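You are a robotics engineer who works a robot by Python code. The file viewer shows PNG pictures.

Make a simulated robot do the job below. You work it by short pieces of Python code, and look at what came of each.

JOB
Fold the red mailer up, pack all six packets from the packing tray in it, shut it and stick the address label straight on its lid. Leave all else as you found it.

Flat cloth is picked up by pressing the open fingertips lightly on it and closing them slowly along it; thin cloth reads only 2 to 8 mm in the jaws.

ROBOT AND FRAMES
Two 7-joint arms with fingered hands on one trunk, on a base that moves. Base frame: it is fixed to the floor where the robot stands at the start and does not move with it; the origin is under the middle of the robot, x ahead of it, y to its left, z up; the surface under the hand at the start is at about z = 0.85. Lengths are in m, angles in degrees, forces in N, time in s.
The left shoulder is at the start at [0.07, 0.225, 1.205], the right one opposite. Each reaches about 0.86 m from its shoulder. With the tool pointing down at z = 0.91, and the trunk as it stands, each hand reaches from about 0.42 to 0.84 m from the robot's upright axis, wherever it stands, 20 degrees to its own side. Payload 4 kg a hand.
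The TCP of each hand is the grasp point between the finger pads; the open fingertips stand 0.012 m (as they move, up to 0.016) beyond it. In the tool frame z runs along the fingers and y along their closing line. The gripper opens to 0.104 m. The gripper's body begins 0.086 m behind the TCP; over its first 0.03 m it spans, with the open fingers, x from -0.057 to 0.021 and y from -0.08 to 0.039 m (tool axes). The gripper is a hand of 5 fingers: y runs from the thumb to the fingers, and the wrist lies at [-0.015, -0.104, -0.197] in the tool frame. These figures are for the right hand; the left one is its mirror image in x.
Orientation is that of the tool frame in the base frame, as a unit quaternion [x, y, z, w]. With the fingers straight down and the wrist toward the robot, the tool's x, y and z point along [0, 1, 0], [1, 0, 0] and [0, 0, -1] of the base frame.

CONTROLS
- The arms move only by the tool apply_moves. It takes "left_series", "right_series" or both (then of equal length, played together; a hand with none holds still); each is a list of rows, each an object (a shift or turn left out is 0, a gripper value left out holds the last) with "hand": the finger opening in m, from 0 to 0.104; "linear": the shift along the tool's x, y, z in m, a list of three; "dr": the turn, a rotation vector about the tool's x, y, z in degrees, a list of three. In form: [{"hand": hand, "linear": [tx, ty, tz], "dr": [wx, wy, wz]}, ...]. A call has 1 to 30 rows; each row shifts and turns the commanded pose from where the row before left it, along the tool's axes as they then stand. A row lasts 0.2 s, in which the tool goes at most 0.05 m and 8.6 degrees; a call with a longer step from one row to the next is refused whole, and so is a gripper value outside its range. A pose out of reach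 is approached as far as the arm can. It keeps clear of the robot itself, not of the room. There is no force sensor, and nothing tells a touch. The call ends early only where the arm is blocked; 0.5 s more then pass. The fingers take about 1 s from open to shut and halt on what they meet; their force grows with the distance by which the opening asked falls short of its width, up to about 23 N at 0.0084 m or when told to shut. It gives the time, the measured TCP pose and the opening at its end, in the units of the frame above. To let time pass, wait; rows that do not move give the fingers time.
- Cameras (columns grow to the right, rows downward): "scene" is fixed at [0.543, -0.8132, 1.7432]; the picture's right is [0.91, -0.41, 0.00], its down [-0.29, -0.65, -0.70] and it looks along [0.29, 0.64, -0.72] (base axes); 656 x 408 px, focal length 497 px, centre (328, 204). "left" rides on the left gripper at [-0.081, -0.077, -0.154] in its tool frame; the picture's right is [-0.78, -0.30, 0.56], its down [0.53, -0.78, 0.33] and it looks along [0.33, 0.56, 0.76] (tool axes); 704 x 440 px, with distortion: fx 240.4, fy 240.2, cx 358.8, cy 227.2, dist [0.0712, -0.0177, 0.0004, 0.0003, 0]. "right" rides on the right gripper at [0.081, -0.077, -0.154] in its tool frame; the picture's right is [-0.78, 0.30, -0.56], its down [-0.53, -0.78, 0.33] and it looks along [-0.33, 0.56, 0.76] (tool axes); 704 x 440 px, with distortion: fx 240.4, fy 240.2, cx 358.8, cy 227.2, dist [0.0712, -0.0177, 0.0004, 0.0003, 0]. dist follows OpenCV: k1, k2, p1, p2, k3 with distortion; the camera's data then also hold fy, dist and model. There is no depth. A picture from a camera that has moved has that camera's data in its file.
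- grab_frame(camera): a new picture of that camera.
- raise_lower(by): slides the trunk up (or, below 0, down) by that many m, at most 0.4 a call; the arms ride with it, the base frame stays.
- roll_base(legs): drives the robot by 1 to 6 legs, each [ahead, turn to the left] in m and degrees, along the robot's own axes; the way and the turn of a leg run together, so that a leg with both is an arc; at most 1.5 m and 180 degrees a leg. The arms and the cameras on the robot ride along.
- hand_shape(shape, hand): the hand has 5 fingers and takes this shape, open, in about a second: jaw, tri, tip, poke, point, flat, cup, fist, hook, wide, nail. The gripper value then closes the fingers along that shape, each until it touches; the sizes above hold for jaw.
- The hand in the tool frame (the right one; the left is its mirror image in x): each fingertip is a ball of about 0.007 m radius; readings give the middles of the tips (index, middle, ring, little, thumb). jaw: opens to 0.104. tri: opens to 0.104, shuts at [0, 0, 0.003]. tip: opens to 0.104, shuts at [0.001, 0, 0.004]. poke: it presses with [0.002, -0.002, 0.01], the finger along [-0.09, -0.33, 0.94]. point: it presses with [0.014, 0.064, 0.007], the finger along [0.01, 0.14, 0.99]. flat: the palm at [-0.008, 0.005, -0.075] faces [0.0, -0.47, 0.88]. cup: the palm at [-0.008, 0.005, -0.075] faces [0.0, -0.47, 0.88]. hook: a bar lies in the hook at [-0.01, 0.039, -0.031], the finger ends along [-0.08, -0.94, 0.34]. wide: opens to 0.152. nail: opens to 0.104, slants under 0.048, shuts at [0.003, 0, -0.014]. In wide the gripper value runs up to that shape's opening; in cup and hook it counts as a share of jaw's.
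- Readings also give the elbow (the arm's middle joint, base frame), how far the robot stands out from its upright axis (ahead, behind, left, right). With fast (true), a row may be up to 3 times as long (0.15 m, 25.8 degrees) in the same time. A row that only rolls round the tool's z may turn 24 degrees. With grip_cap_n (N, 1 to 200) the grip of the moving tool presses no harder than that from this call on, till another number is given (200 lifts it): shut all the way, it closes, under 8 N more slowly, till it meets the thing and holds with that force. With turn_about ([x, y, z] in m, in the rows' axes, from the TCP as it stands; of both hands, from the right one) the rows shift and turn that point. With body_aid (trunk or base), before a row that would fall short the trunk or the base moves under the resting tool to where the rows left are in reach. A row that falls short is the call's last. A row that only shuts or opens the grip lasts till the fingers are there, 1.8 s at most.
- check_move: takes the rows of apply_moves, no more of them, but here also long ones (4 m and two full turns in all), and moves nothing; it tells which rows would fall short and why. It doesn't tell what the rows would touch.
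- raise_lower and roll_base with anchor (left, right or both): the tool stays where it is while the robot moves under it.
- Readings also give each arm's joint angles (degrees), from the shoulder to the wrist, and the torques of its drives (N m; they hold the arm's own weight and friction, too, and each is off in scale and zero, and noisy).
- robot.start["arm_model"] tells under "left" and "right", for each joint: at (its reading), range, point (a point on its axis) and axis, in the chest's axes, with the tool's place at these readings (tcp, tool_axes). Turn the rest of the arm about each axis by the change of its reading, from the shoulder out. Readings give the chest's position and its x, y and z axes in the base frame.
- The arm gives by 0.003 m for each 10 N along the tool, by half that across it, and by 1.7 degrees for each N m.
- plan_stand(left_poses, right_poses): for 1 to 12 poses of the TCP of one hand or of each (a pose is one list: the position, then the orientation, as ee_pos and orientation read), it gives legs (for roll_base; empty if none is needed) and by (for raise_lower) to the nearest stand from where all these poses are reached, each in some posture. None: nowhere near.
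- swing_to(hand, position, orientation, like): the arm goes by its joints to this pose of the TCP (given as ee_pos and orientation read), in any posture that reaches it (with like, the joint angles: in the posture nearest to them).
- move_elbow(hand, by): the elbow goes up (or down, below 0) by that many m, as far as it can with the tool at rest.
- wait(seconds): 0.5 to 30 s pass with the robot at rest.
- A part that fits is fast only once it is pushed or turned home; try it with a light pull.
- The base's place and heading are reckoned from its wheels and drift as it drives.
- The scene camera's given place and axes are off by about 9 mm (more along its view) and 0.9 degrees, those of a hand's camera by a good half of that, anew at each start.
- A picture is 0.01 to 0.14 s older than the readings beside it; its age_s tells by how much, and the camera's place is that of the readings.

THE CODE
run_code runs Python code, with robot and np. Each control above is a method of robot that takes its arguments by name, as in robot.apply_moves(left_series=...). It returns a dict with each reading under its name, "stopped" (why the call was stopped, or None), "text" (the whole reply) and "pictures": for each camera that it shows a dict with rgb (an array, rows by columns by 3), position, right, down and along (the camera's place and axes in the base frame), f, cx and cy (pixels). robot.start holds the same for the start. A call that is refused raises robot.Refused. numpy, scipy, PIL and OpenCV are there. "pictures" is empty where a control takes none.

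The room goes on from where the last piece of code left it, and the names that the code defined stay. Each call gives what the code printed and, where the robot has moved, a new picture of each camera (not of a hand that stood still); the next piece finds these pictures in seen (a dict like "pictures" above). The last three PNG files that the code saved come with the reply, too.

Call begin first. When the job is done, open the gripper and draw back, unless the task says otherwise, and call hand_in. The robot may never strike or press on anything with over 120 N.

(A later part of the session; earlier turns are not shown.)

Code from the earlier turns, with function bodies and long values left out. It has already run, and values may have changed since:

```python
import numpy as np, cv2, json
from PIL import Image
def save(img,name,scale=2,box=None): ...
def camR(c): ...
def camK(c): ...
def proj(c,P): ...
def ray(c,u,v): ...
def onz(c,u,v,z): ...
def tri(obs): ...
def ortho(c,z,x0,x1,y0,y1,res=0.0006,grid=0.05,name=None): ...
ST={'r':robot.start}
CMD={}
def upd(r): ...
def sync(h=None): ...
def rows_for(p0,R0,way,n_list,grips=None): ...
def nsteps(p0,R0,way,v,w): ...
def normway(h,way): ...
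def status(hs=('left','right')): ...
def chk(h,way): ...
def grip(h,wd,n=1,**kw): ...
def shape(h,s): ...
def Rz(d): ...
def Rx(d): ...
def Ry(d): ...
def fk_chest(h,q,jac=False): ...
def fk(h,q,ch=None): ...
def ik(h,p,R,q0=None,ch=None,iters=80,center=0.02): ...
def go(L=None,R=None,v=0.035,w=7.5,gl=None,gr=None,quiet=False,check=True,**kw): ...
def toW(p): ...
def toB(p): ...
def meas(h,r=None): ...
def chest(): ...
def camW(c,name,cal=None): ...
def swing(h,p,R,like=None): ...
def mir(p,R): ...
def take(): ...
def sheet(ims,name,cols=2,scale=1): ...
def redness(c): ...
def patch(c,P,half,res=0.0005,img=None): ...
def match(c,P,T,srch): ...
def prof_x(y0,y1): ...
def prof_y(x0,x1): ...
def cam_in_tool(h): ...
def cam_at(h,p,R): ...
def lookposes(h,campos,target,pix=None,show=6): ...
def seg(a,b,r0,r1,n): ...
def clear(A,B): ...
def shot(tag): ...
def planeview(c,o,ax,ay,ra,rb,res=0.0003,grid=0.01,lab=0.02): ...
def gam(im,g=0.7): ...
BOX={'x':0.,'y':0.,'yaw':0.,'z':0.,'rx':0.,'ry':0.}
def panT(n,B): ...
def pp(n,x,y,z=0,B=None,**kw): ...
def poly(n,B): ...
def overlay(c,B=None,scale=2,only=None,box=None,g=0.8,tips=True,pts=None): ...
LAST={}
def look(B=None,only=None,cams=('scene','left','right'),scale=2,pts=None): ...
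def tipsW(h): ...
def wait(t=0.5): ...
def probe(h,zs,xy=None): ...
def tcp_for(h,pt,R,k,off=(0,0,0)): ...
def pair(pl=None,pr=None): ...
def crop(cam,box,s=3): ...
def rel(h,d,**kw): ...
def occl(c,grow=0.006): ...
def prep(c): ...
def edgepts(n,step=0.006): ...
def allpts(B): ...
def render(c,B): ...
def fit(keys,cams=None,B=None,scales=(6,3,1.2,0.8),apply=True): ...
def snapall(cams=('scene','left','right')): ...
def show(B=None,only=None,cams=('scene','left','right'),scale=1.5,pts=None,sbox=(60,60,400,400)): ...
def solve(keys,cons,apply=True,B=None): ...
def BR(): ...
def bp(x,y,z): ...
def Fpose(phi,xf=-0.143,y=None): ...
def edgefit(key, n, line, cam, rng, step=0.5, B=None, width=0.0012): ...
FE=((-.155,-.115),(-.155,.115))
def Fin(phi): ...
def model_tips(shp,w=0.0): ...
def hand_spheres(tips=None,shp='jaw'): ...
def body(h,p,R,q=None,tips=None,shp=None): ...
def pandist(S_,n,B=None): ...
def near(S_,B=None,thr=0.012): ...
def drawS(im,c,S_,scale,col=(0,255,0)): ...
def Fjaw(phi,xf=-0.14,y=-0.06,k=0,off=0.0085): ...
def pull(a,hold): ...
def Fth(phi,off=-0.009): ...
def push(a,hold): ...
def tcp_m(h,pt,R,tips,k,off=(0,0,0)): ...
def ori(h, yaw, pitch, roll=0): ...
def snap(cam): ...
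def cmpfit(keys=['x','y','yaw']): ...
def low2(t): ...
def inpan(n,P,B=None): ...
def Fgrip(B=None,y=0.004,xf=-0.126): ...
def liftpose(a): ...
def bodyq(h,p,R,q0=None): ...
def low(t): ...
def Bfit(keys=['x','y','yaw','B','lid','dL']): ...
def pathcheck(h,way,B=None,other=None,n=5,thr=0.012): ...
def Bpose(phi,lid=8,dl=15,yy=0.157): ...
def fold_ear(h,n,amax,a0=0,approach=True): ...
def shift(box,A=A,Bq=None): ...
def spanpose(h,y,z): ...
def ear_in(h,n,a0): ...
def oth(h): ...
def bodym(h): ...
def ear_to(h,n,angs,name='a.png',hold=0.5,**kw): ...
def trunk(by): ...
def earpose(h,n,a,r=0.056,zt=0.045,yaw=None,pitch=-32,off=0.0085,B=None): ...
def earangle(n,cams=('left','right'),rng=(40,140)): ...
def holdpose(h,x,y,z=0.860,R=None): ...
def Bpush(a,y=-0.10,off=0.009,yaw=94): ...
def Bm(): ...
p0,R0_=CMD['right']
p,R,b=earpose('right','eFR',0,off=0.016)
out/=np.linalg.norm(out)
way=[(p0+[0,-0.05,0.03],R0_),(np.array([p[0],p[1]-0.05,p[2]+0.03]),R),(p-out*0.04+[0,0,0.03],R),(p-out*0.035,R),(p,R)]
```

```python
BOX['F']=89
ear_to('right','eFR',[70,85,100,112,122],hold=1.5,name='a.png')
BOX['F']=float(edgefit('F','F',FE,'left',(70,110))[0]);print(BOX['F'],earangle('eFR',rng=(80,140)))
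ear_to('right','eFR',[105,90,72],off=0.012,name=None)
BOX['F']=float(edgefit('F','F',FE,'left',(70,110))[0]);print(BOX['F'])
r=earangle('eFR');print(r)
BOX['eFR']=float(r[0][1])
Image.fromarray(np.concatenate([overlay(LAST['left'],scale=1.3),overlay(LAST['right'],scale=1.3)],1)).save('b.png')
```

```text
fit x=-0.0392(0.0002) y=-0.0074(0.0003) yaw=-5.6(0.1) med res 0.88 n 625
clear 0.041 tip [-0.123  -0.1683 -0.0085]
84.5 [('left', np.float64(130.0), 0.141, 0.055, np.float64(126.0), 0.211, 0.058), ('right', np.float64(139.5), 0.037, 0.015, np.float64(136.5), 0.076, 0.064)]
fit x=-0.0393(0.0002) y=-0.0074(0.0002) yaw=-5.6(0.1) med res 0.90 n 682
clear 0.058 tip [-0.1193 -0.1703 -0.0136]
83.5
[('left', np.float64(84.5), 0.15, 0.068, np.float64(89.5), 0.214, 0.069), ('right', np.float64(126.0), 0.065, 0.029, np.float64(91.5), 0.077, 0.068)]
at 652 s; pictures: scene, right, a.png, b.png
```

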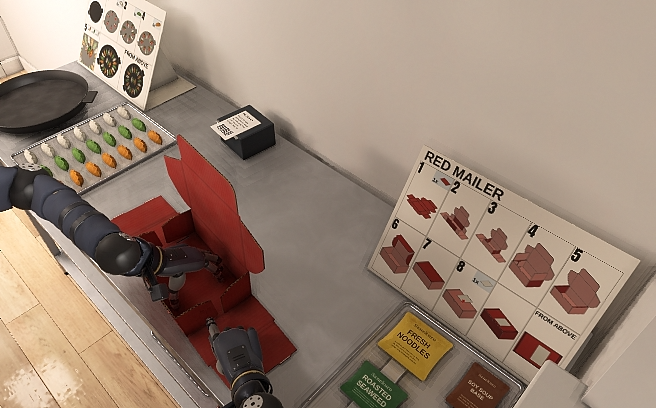

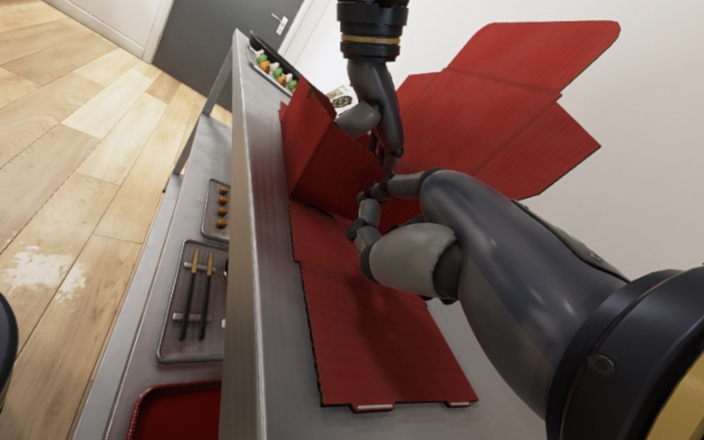

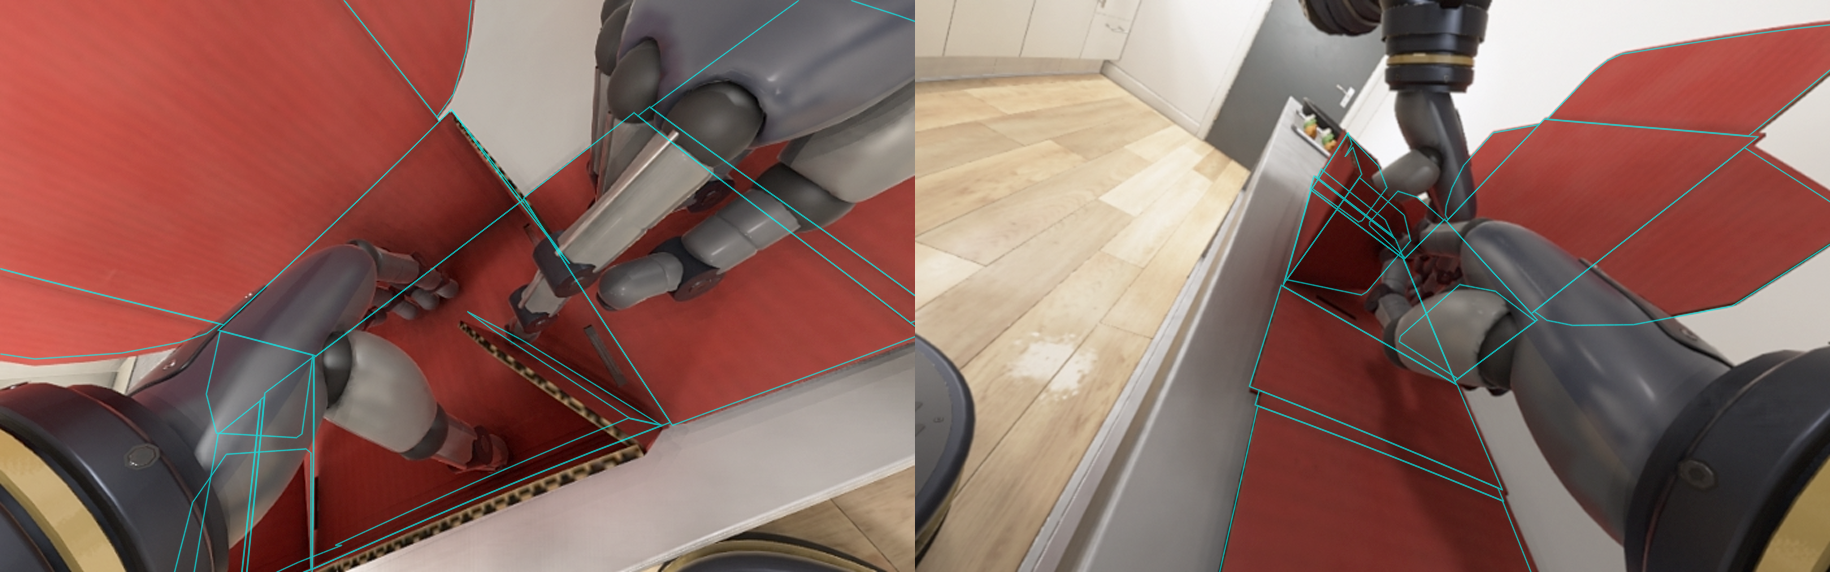

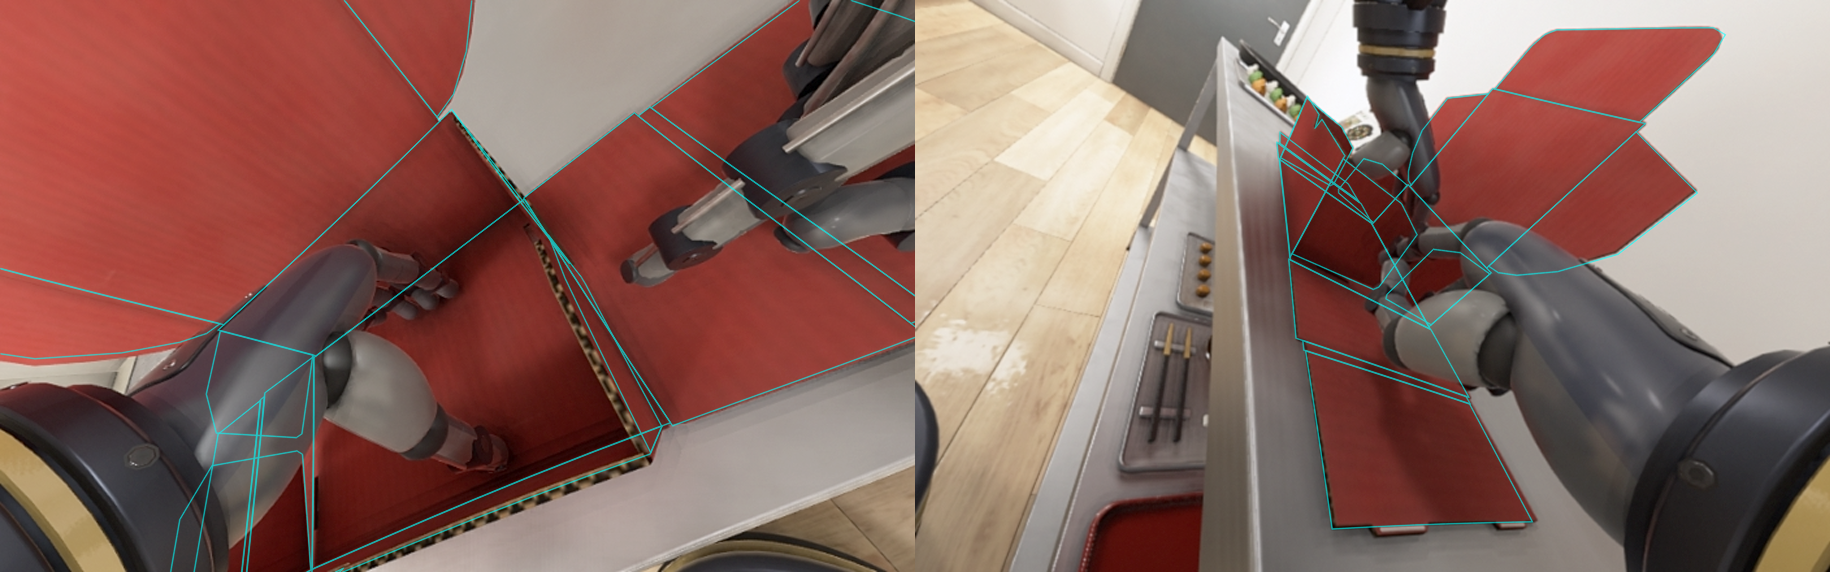

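```python
BOX['eFR']=88
p0,Rr=CMD['right']
way=[(p0+[0,-0.06,0.04],Rr),(np.array([-0.14,-0.34,0.95]),Rr)]
pathcheck('right',way,thr=0.008,other=bodym('left'))
go(R=way,v=0.025,quiet=True)
go(L=holdpose('left',-0.008,-0.04,0.868),v=0.01,quiet=True)
grip('left',0.076);wait(0.5)
print(ST['r']['left_fingertips'])
w1=holdpose('left',-0.012,0.04,0.868)
pathcheck('left',[w1],thr=0.006)
go(L=w1,v=0.02,quiet=True)
snapall();fit(['x','y','yaw','B','lid'],scales=(6,3,1))
print(inpan('base',tipsW('left')))
for dx in [0.04,0.085]:
    p=CMD['left'][0]+[-dx,0,0];print(bodyq('left',p,CMD['left'][1])[1:])
show()
```

```text
[[-0.0051, 0.045, 0.0033], [0.0104, 0.0454, 0.0047], [0.0275, 0.0467, 0.0003], [0.0427, 0.0475, -0.0135], [-0.0009, -0.0464, 0.0024]]
fit x=-0.0387(0.0001) y=-0.0071(0.0003) yaw=-5.6(0.1) B=87.6(0.5) lid=-0.3(0.7) med res 0.68 n 690
[[ 0.0325  0.0344  0.0185]
 [ 0.0329  0.0499  0.0171]
 [ 0.0341  0.067   0.0214]
 [ 0.035   0.0822  0.0352]
 [-0.0589  0.0385  0.0196]]
(np.float64(3.3810646143121085e-16), np.float64(23.087079819405105))
(np.float64(3.544273982392691e-16), np.float64(16.8068723420335))
at 658 s; pictures: scene, right, left, a.png, b.png, c.png
```

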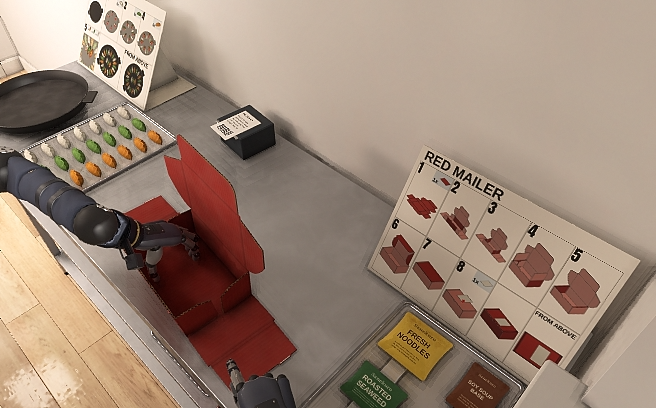

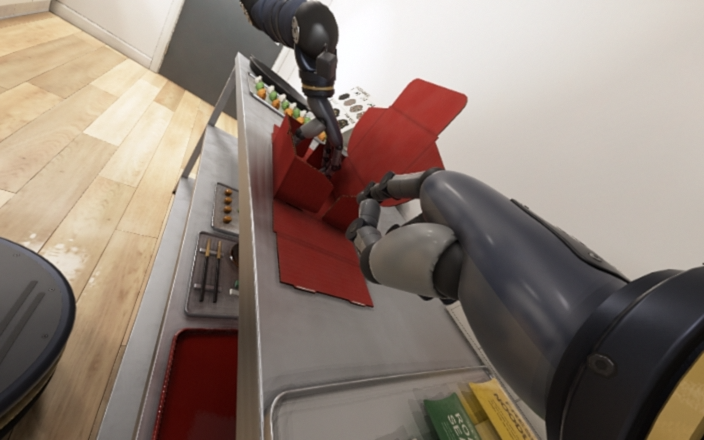

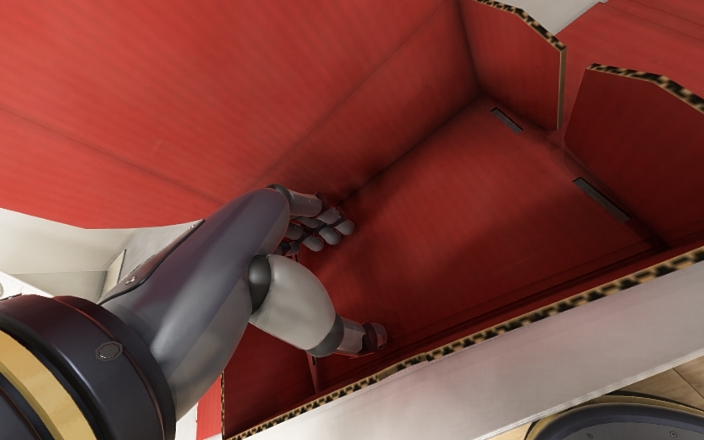

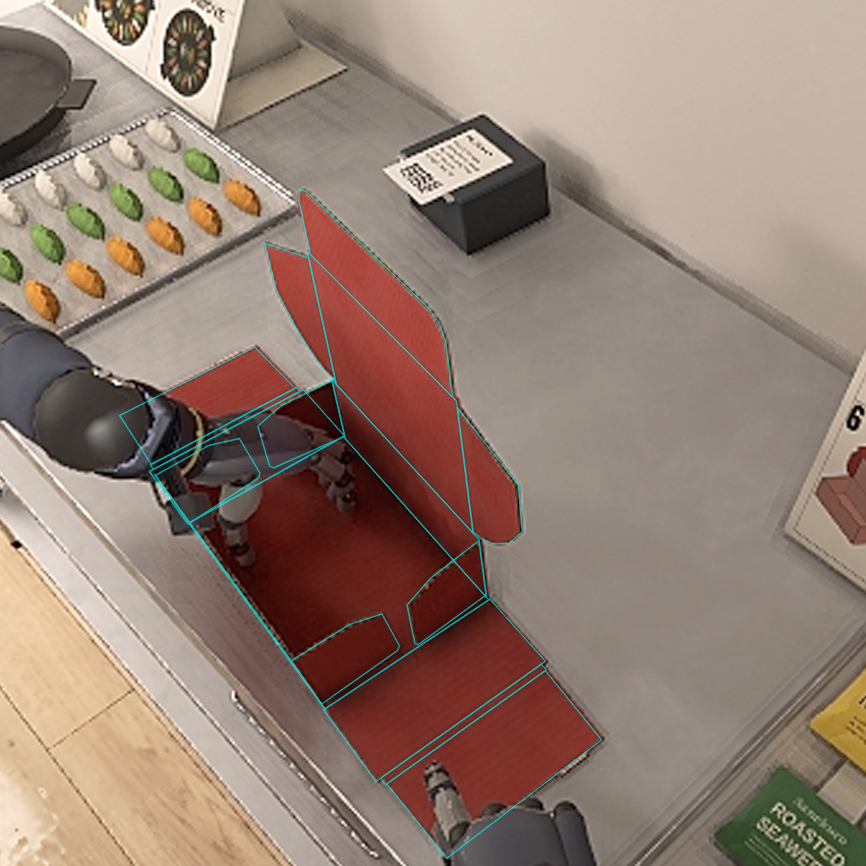

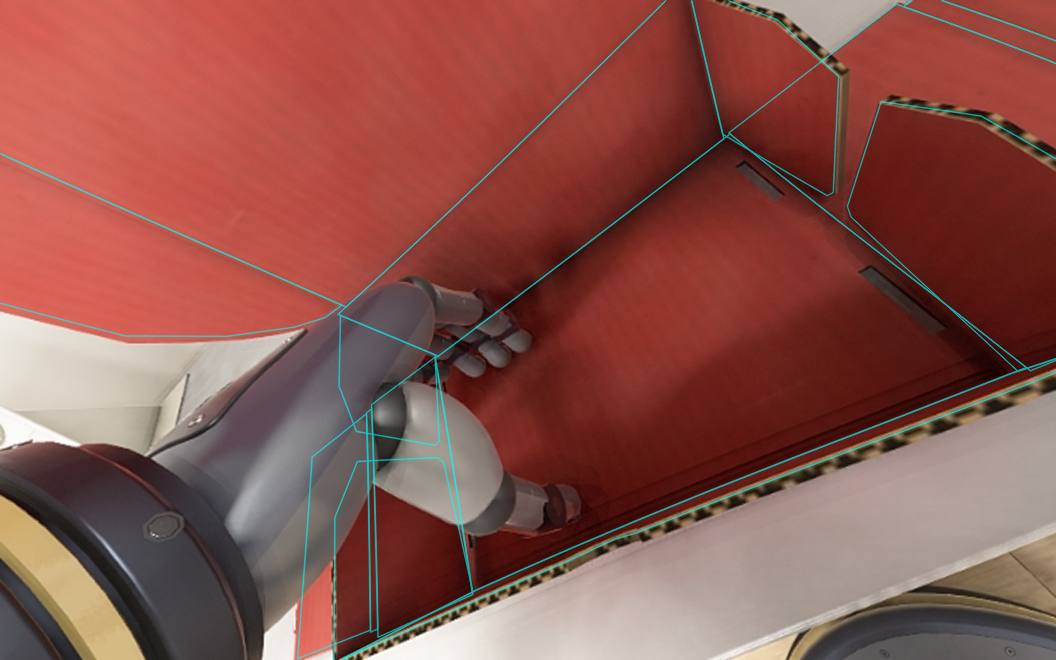

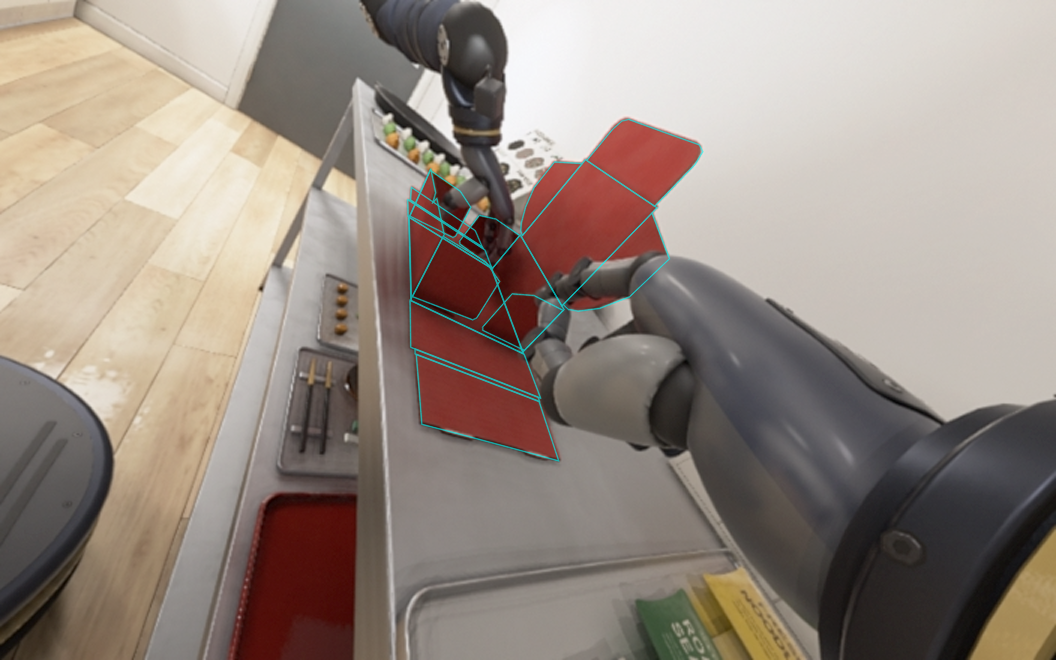

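```python
rel('left',[-0.05,0,0],v=0.008,quiet=True)
snapall();BOX['x']-=0.04;BOX['yaw']+=3
fit(['x','y','yaw'],scales=(12,6,3,1));fit(['x','y','yaw','B','F'],scales=(3,1))
print(inpan('base',tipsW('left'))[[0,4]])
show(cams=('scene','right'))
```

```text
fit x=-0.0752(0.0002) y=-0.0030(0.0003) yaw=-1.0(0.1) med res 0.97 n 734
fit x=-0.0757(0.0003) y=-0.0029(0.0003) yaw=-0.9(0.1) B=87.3(0.1) F=81.4(0.4) med res 0.94 n 751
[[ 0.0234  0.0275  0.0188]
 [-0.0674  0.0388  0.0203]]
at 660 s; pictures: scene, left, a.png, b.png
```

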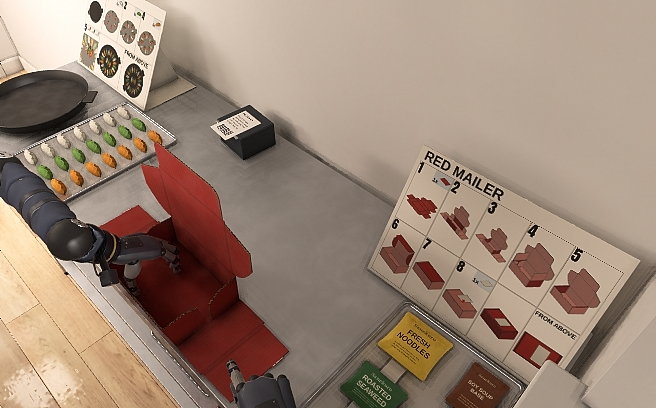

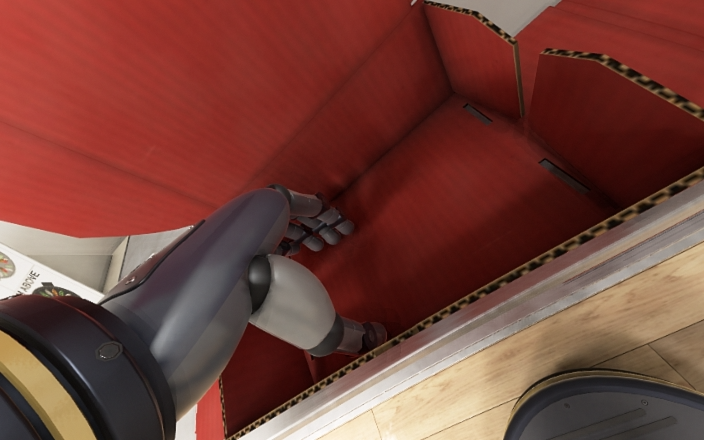

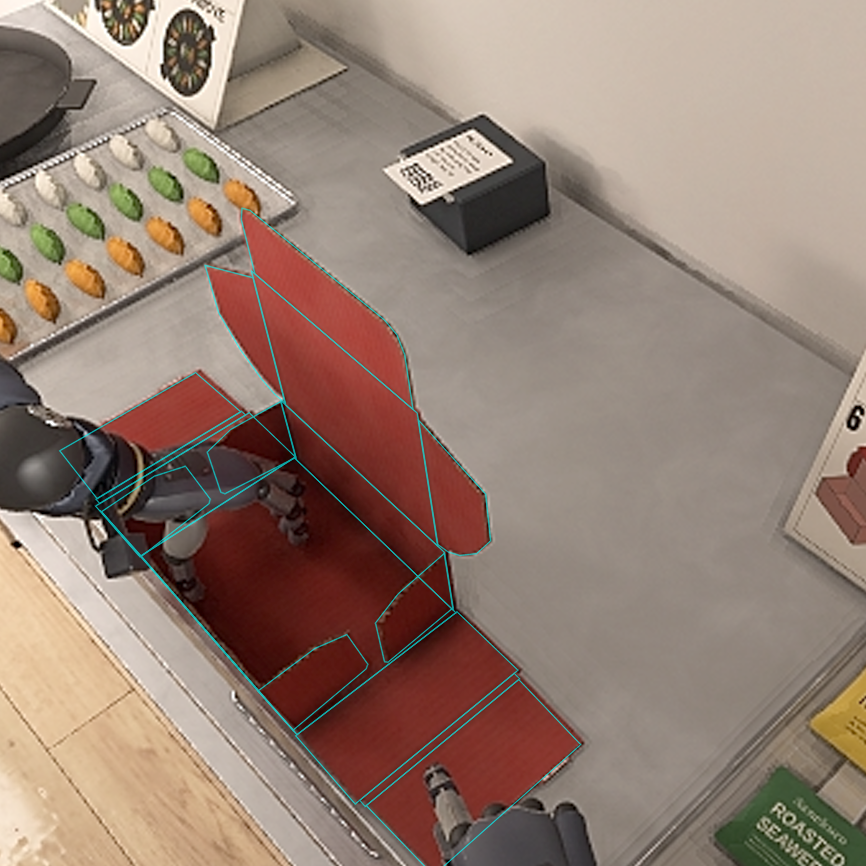

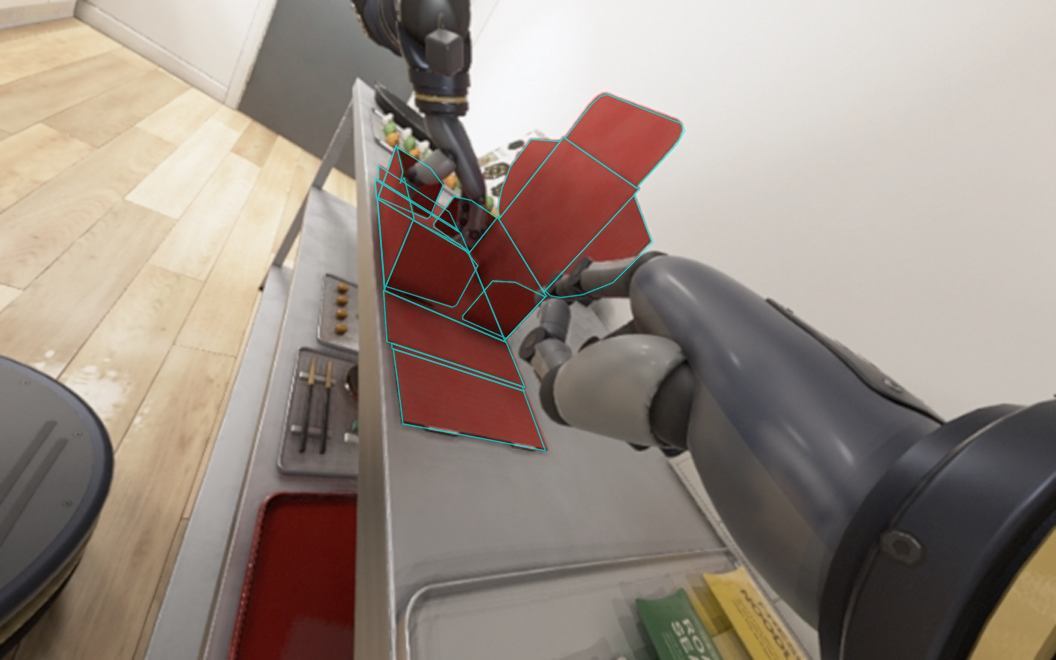

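```python
go(L=[holdpose('left',-0.012,0.04,0.868),holdpose('left',-0.012,-0.035,0.868)],v=0.02,quiet=True)
rel('left',[-0.034,0,0],v=0.008,quiet=True)
snapall();BOX['x']-=0.023;BOX['yaw']-=2
fit(['x','y','yaw'],scales=(12,6,3,1));fit(['x','y','yaw','B','F'],scales=(3,1))
print(inpan('base',tipsW('left'))[[0,4]])
print(pp('IR',-0.0715,-0.24),pp('SR',-0.078,-0.19))
def sidepose(h,a,r=0.115,xin=0.02,yaw=30,pitch=-65,roll=0,off=0.0085,B=None,**ang):
    K=h[0].upper();s_=1 if h=='left' else -1;b=dict(B or BOX);b['S'+K]=a;b.update(ang)
    n='S'+K if r<0.078 else 'I'+K
    R=BR()@ori(h,yaw,pitch,roll);xe=-0.078 if r<0.078 else -0.072
    return tcp_for(h,pp(n,xe+xin,s_*(0.1184+r),-off,B=b),R,0),R,b
print(ST['r']['right_fingertips'])
for yaw,pitch,roll in [(30,-65,0),(40,-65,0),(40,-72,0),(20,-70,0),(50,-70,0)]:
  print(yaw,pitch,roll)
  for a,xin,off in [(0,0.013,0.012),(10,0.02,0.0085),(30,0.025,0.0085),(60,0.025,0.0085),(90,0.025,0.0085)]:
    p,R,b=sidepose('right',a,xin=xin,off=off,yaw=yaw,pitch=pitch,roll=roll)
    q,e,ea,mg=ik('right',p,R,iters=60,center=0.002);S=body('right',p,R,q)
    print('  ',a,np.round(p,3),'ik %.4f mg %.0f'%(e,mg),np.round(q),near(S,b,0.006),'%.3f'%clear(S,bodym('left')))
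```

```text
fit x=-0.0969(0.0002) y=-0.0040(0.0003) yaw=-3.4(0.1) med res 0.74 n 744
fit x=-0.0962(0.0002) y=-0.0039(0.0002) yaw=-3.5(0.1) B=87.5(0.1) F=80.4(0.2) med res 0.70 n 743
[[ 0.023  -0.039   0.0169]
 [-0.0685 -0.0385  0.0182]]
[-0.1824 -0.239   0.8508] [-0.1858 -0.1887  0.8507]
[[0.0143, 0.0624, 0.0006], [-0.0098, -0.0068, -0.0582], [-0.0231, -0.0103, -0.062], [-0.0369, -0.0091, -0.066], [0.018, 0.0312, -0.027]]
30 -65 0
   0 [-0.187 -0.258  0.783] ik 0.0000 mg 26 [ -30.    3.   25.   91.  134.  -65. -125.] ['IR 1#34'] 0.183
   10 [-0.18  -0.258  0.806] ik 0.0000 mg 26 [ -31.    3.   25.   96.  133.  -62. -122.] ['IR -2#34'] 0.180
   30 [-0.175 -0.248  0.845] ik 0.0000 mg 26 [ -34.    3.   23.  105.  132.  -56. -117.] ['IR 0#35'] 0.144
   60 [-0.173 -0.209  0.89 ] ik 0.0000 mg 26 [ -38.    3.   18.  117.  128.  -47. -114.] ['IR 0#35'] 0.088
   90 [-0.169 -0.152  0.909] ik 0.0000 mg 20 [ -40.    1.    9.  124.  124.  -39. -115.] ['IR 0#35'] 0.044
40 -65 0
   0 [-0.183 -0.261  0.783] ik 0.0000 mg 29 [ -27.   11.   22.   86.  135.  -71. -122.] ['IR 1#34'] 0.183
   10 [-0.176 -0.261  0.806] ik 0.0000 mg 29 [ -28.   12.   22.   91.  135.  -67. -118.] ['IR -1#34'] 0.181
   30 [-0.17  -0.25   0.845] ik 0.0000 mg 30 [ -30.   12.   22.  100.  134.  -62. -114.] ['IR 0#35'] 0.145
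   60 [-0.168 -0.211  0.89 ] ik 0.0000 mg 31 [ -34.   11.   18.  113.  131.  -52. -109.] ['IR 0#35'] 0.089
   90 [-0.165 -0.155  0.909] ik 0.0000 mg 24 [ -36.   11.    9.  120.  127.  -43. -110.] ['IR 0#35'] 0.048
40 -72 0
   0 [-0.177 -0.257  0.78 ] ik 0.0000 mg 26 [ -22.    9.   22.   78.  138.  -78. -126.] ['IR 2#34'] 0.183
   10 [-0.17  -0.257  0.803] ik 0.0000 mg 26 [ -23.    9.   22.   84.  138.  -75. -123.] ['IR 0#35'] 0.181
   30 [-0.165 -0.246  0.842] ik 0.0000 mg 27 [ -26.    9.   22.   94.  137.  -69. -118.] ['IR 0#35'] 0.146
   60 [-0.162 -0.207  0.887] ik 0.0000 mg 29 [ -30.    7.   18.  107.  135.  -60. -115.] ['IR 0#35'] 0.090
   90 [-0.159 -0.151  0.907] ik 0.0000 mg 28 [ -32.    5.   11.  114.  131.  -52. -116.] ['IR 0#35'] 0.052
20 -70 0
   0 [-0.186 -0.253  0.78 ] ik 0.0000 mg 16 [ -29.   -7.   29.   89.  136.  -67. -133.] ['IR 2#34'] 0.183
   10 [-0.18  -0.253  0.804] ik 0.0000 mg 16 [ -30.   -7.   28.   95.  135.  -63. -130.] ['IR -1#34'] 0.179
   30 [-0.174 -0.243  0.843] ik 0.0000 mg 16 [ -33.   -7.   26.  104.  134.  -57. -126.] ['IR 0#35'] 0.143
   60 [-0.172 -0.204  0.888] ik 0.0000 mg 14 [ -38.   -9.   19.  116.  131.  -49. -125.] ['IR 0#35'] 0.087
   90 [-0.168 -0.147  0.907] ik 0.0000 mg 10 [ -41.  -13.   10.  121.  128.  -43. -129.] ['IR 0#35'] 0.045
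50 -70 0
   0 [-0.174 -0.259  0.78 ] ik 0.0000 mg 26 [ -19.   17.   17.   74.  138.  -82. -123.] ['IR 2#34'] 0.183
   10 [-0.167 -0.259  0.804] ik 0.0000 mg 26 [ -20.   17.   18.   80.  138.  -79. -119.] ['IR 0#34', 'table -22#58'] 0.181
   30 [-0.162 -0.248  0.843] ik 0.0000 mg 26 [ -23.   17.   18.   90.  138.  -73. -114.] ['IR 0#35'] 0.146
   60 [-0.16  -0.21   0.888] ik 0.0000 mg 28 [ -27.   16.   16.  103.  136.  -64. -110.] ['IR 0#35'] 0.091
   90 [-0.156 -0.153  0.907] ik 0.0000 mg 32 [ -28.   15.    9.  111.  132.  -54. -110.] ['IR 0#35'] 0.054
at 663 s; pictures: scene, left
```

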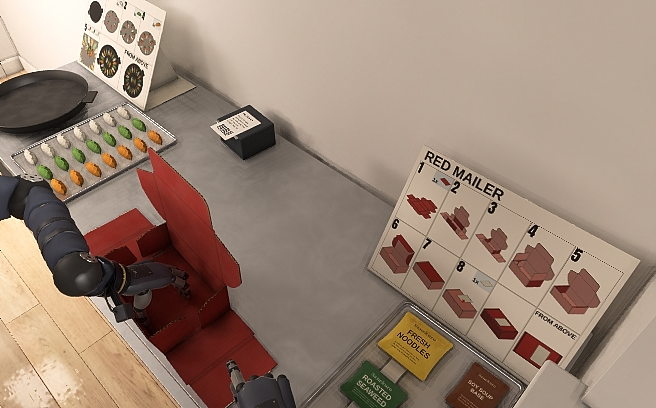

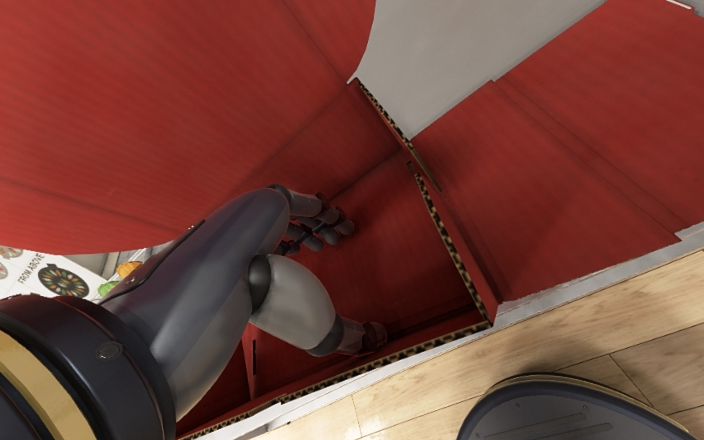

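```python
go(L=[holdpose('left',0.0,-0.035,0.868),holdpose('left',0.003,0.03,0.868),holdpose('left',0.003,0.03,0.849)],v=0.015,quiet=True);wait(0.5)
status(['left'])
SP=dict(yaw=35,pitch=-74)
p,R,b=sidepose('right',0,xin=0.011,off=0.014,**SP)
d=R@np.array([0,0,1.]);d[2]=0;d/=np.linalg.norm(d)
way=[(p-d*0.05+[0,0,0.10],R),(p-d*0.05,R),(p-d*0.025,R)]
pathcheck('right',way,thr=0.012,other=bodym('left'));chk('right',way)
go(R=way,v=0.03)
snapall();fit(['x','y','yaw','B','F'],scales=(3,1))
print(tipsW('right')[0],inpan('IR',tipsW('right')[0]))
show(cams=('scene','right'))
```

```text
left pos [-0.0883  0.0237  0.8638] err mm [ 2.3 -2.1 10.1] ang 0.4 w 0.0732 wide q [53.6, 25.2, -83.3, 118.2, 19.3, -93.1, 83.3]
  t0.8 [-0.205 -0.27   0.777] ik 0.000 26 ['IR 12#35'] 0.241
  t1.0 [-0.201 -0.268  0.777] ik 0.000 25 ['IR 9#35'] 0.239
every row is in reach
right fingertips at the last pose, as now bent (base frame): [[0.497, -0.383, 0.836], [0.472, -0.458, 0.785], [0.481, -0.47, 0.783], [0.489, -0.48, 0.785], [0.473, -0.409, 0.813]]
right pos [-0.2021 -0.267   0.7754] err mm [-1.6  0.6 -1.6] ang 0.1 w 0.0002 point q [-25.7, 8.3, 22.2, 76.8, 143.8, -79.2, -131.9]
fit x=-0.0946(0.0003) y=-0.0036(0.0003) yaw=-3.6(0.1) B=87.7(0.1) F=79.4(0.3) med res 0.82 n 649
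[-0.1944 -0.2456  0.8352] [-0.0845 -0.2477 -0.0155]
at 668 s; pictures: scene, right, left, a.png, b.png
```

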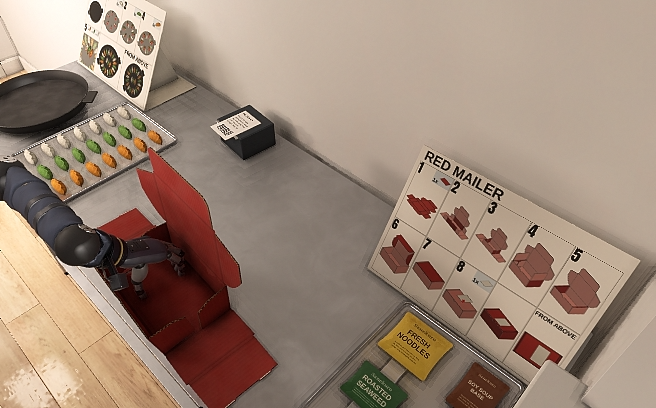

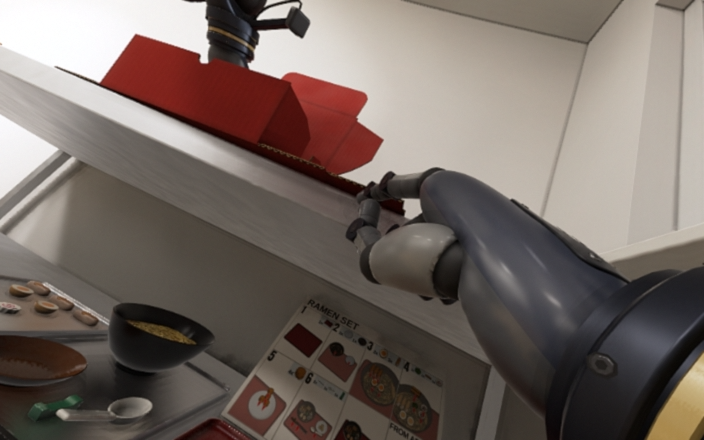

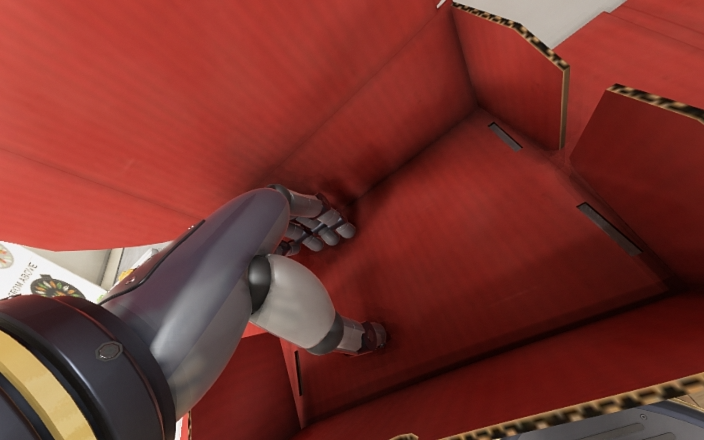

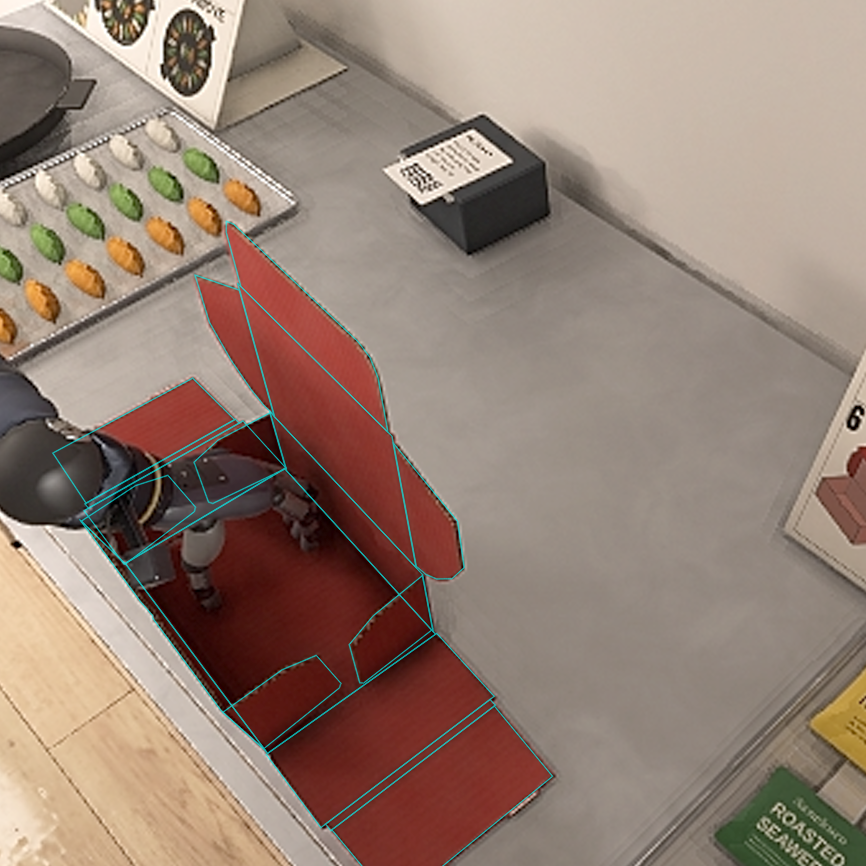

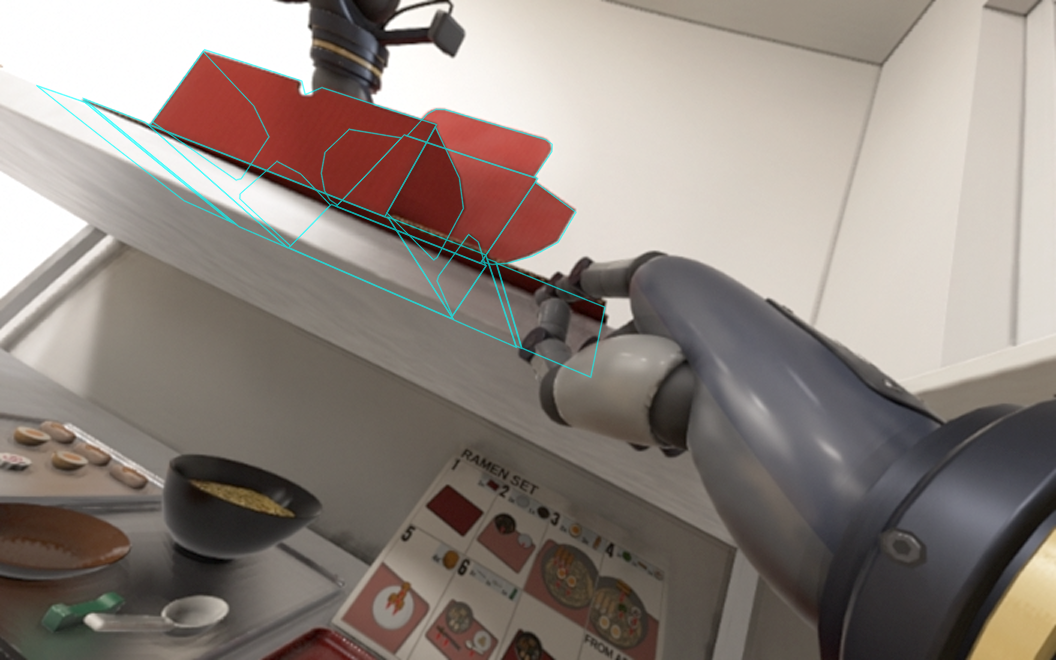

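```python
way=[sidepose('right',0,xin=0.011,off=0.013,**SP)[:2],sidepose('right',5,xin=0.011,**SP)[:2],sidepose('right',10,xin=0.013,**SP)[:2],sidepose('right',16,xin=0.022,**SP)[:2],sidepose('right',25,xin=0.028,**SP)[:2]]
for w_ in way: print(np.round(w_[0]+w_[1]@np.array(ST['r']['right_fingertips'][0]),3))
go(R=way,v=0.008);wait(0.5)
snapall();BOX['SR']=22;BOX['TR']=2;BOX['IR']=2
fit(['x','y','yaw','SR','IR'],scales=(8,4,2,1))
print(inpan('IR',tipsW('right')[0]))
show()
```

```text
[-0.17  -0.233  0.838]
[-0.17  -0.233  0.852]
[-0.168 -0.233  0.862]
[-0.159 -0.231  0.874]
[-0.153 -0.227  0.892]
right pos [-0.1612 -0.2476  0.8299] err mm [-0.7  0.4 -2. ] ang 0.1 w 0.0002 point q [-26.5, 7.8, 20.1, 91.0, 141.9, -67.2, -125.4]
fit x=-0.0949(0.0002) y=-0.0033(0.0004) yaw=-3.4(0.1) SR=21.2(1.2) IR=4.9(2.3) med res 0.86 n 618
[-0.0454 -0.2331 -0.0069]
at 672 s; pictures: scene, right, a.png, b.png, c.png
```

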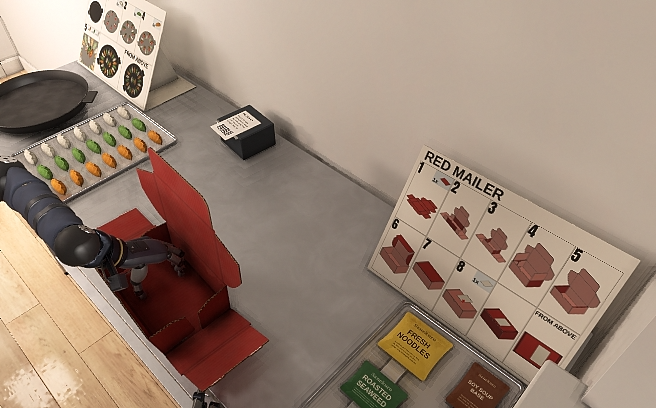

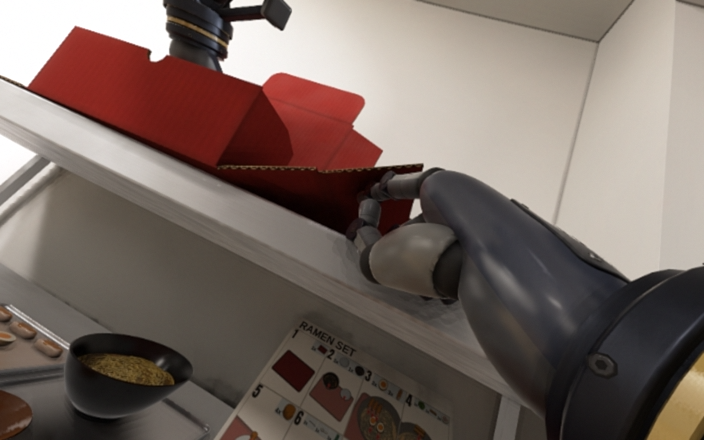

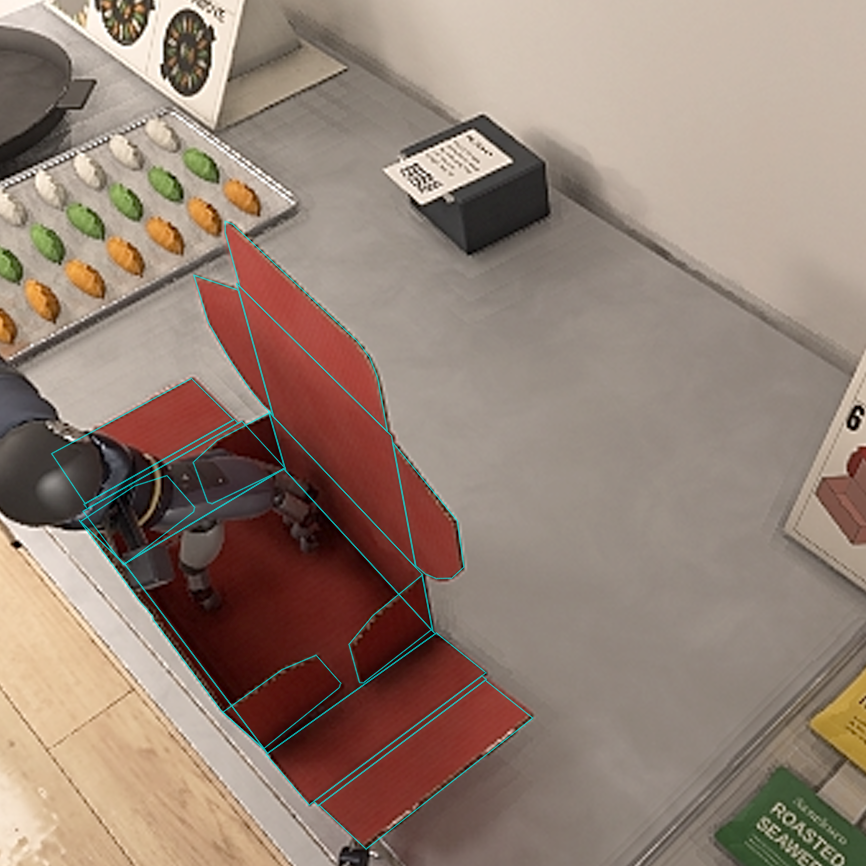

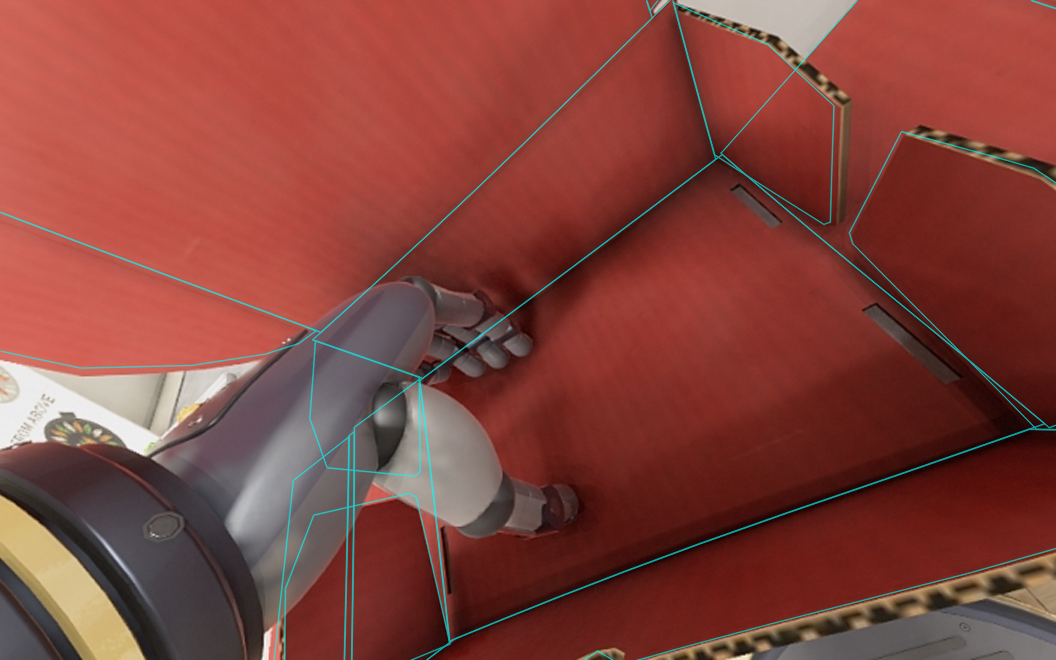

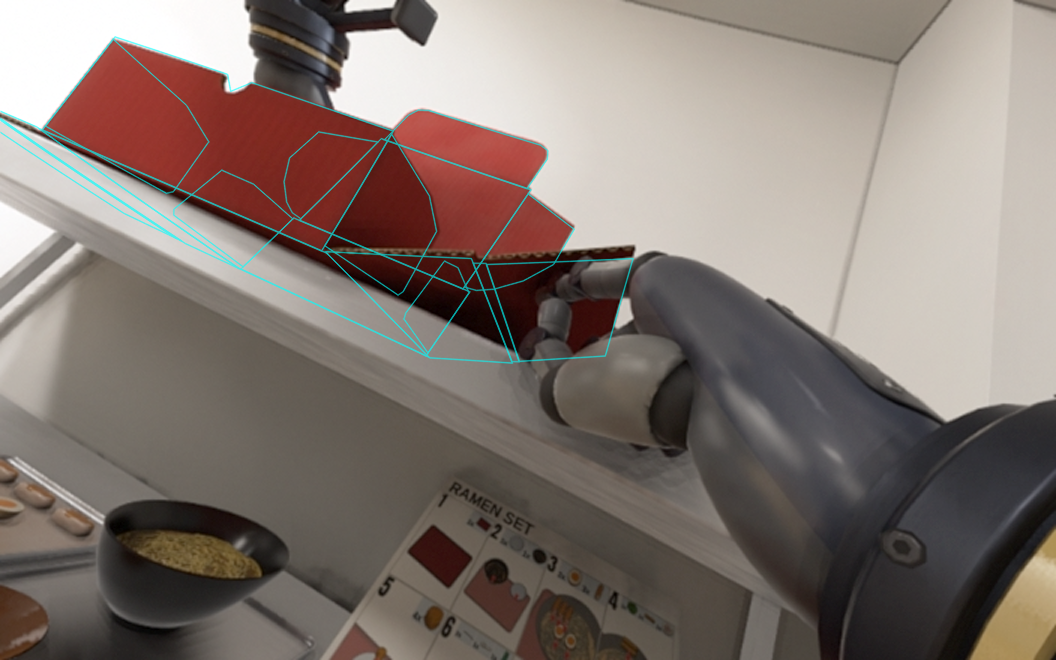

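```python
way=[sidepose('right',a,xin=0.03,r=0.11,TR=2,IR=3,**SP)[:2] for a in [30,40,50,60,70,77]]
pathcheck('right',way,thr=-1,other=bodym('left'))
go(R=way,v=0.01);wait(0.5)
snapall();BOX['SR']=75
fit(['x','y','yaw','SR','IR'],scales=(8,4,2,1))
print(inpan('IR',tipsW('right')[0]))
show()
```

```text
right pos [-0.1531 -0.1712  0.8967] err mm [-0.  -1.3 -0.5] ang 0.3 w 0.0002 point q [-31.8, 2.5, 12.9, 110.3, 135.1, -53.1, -121.6]
fit x=-0.0934(0.0003) y=-0.0042(0.0004) yaw=-3.5(0.1) SR=77.5(0.6) IR=5.6(1.3) med res 1.15 n 533
[-0.044  -0.2275 -0.0095]
at 675 s; pictures: scene, right, a.png, b.png, c.png
```

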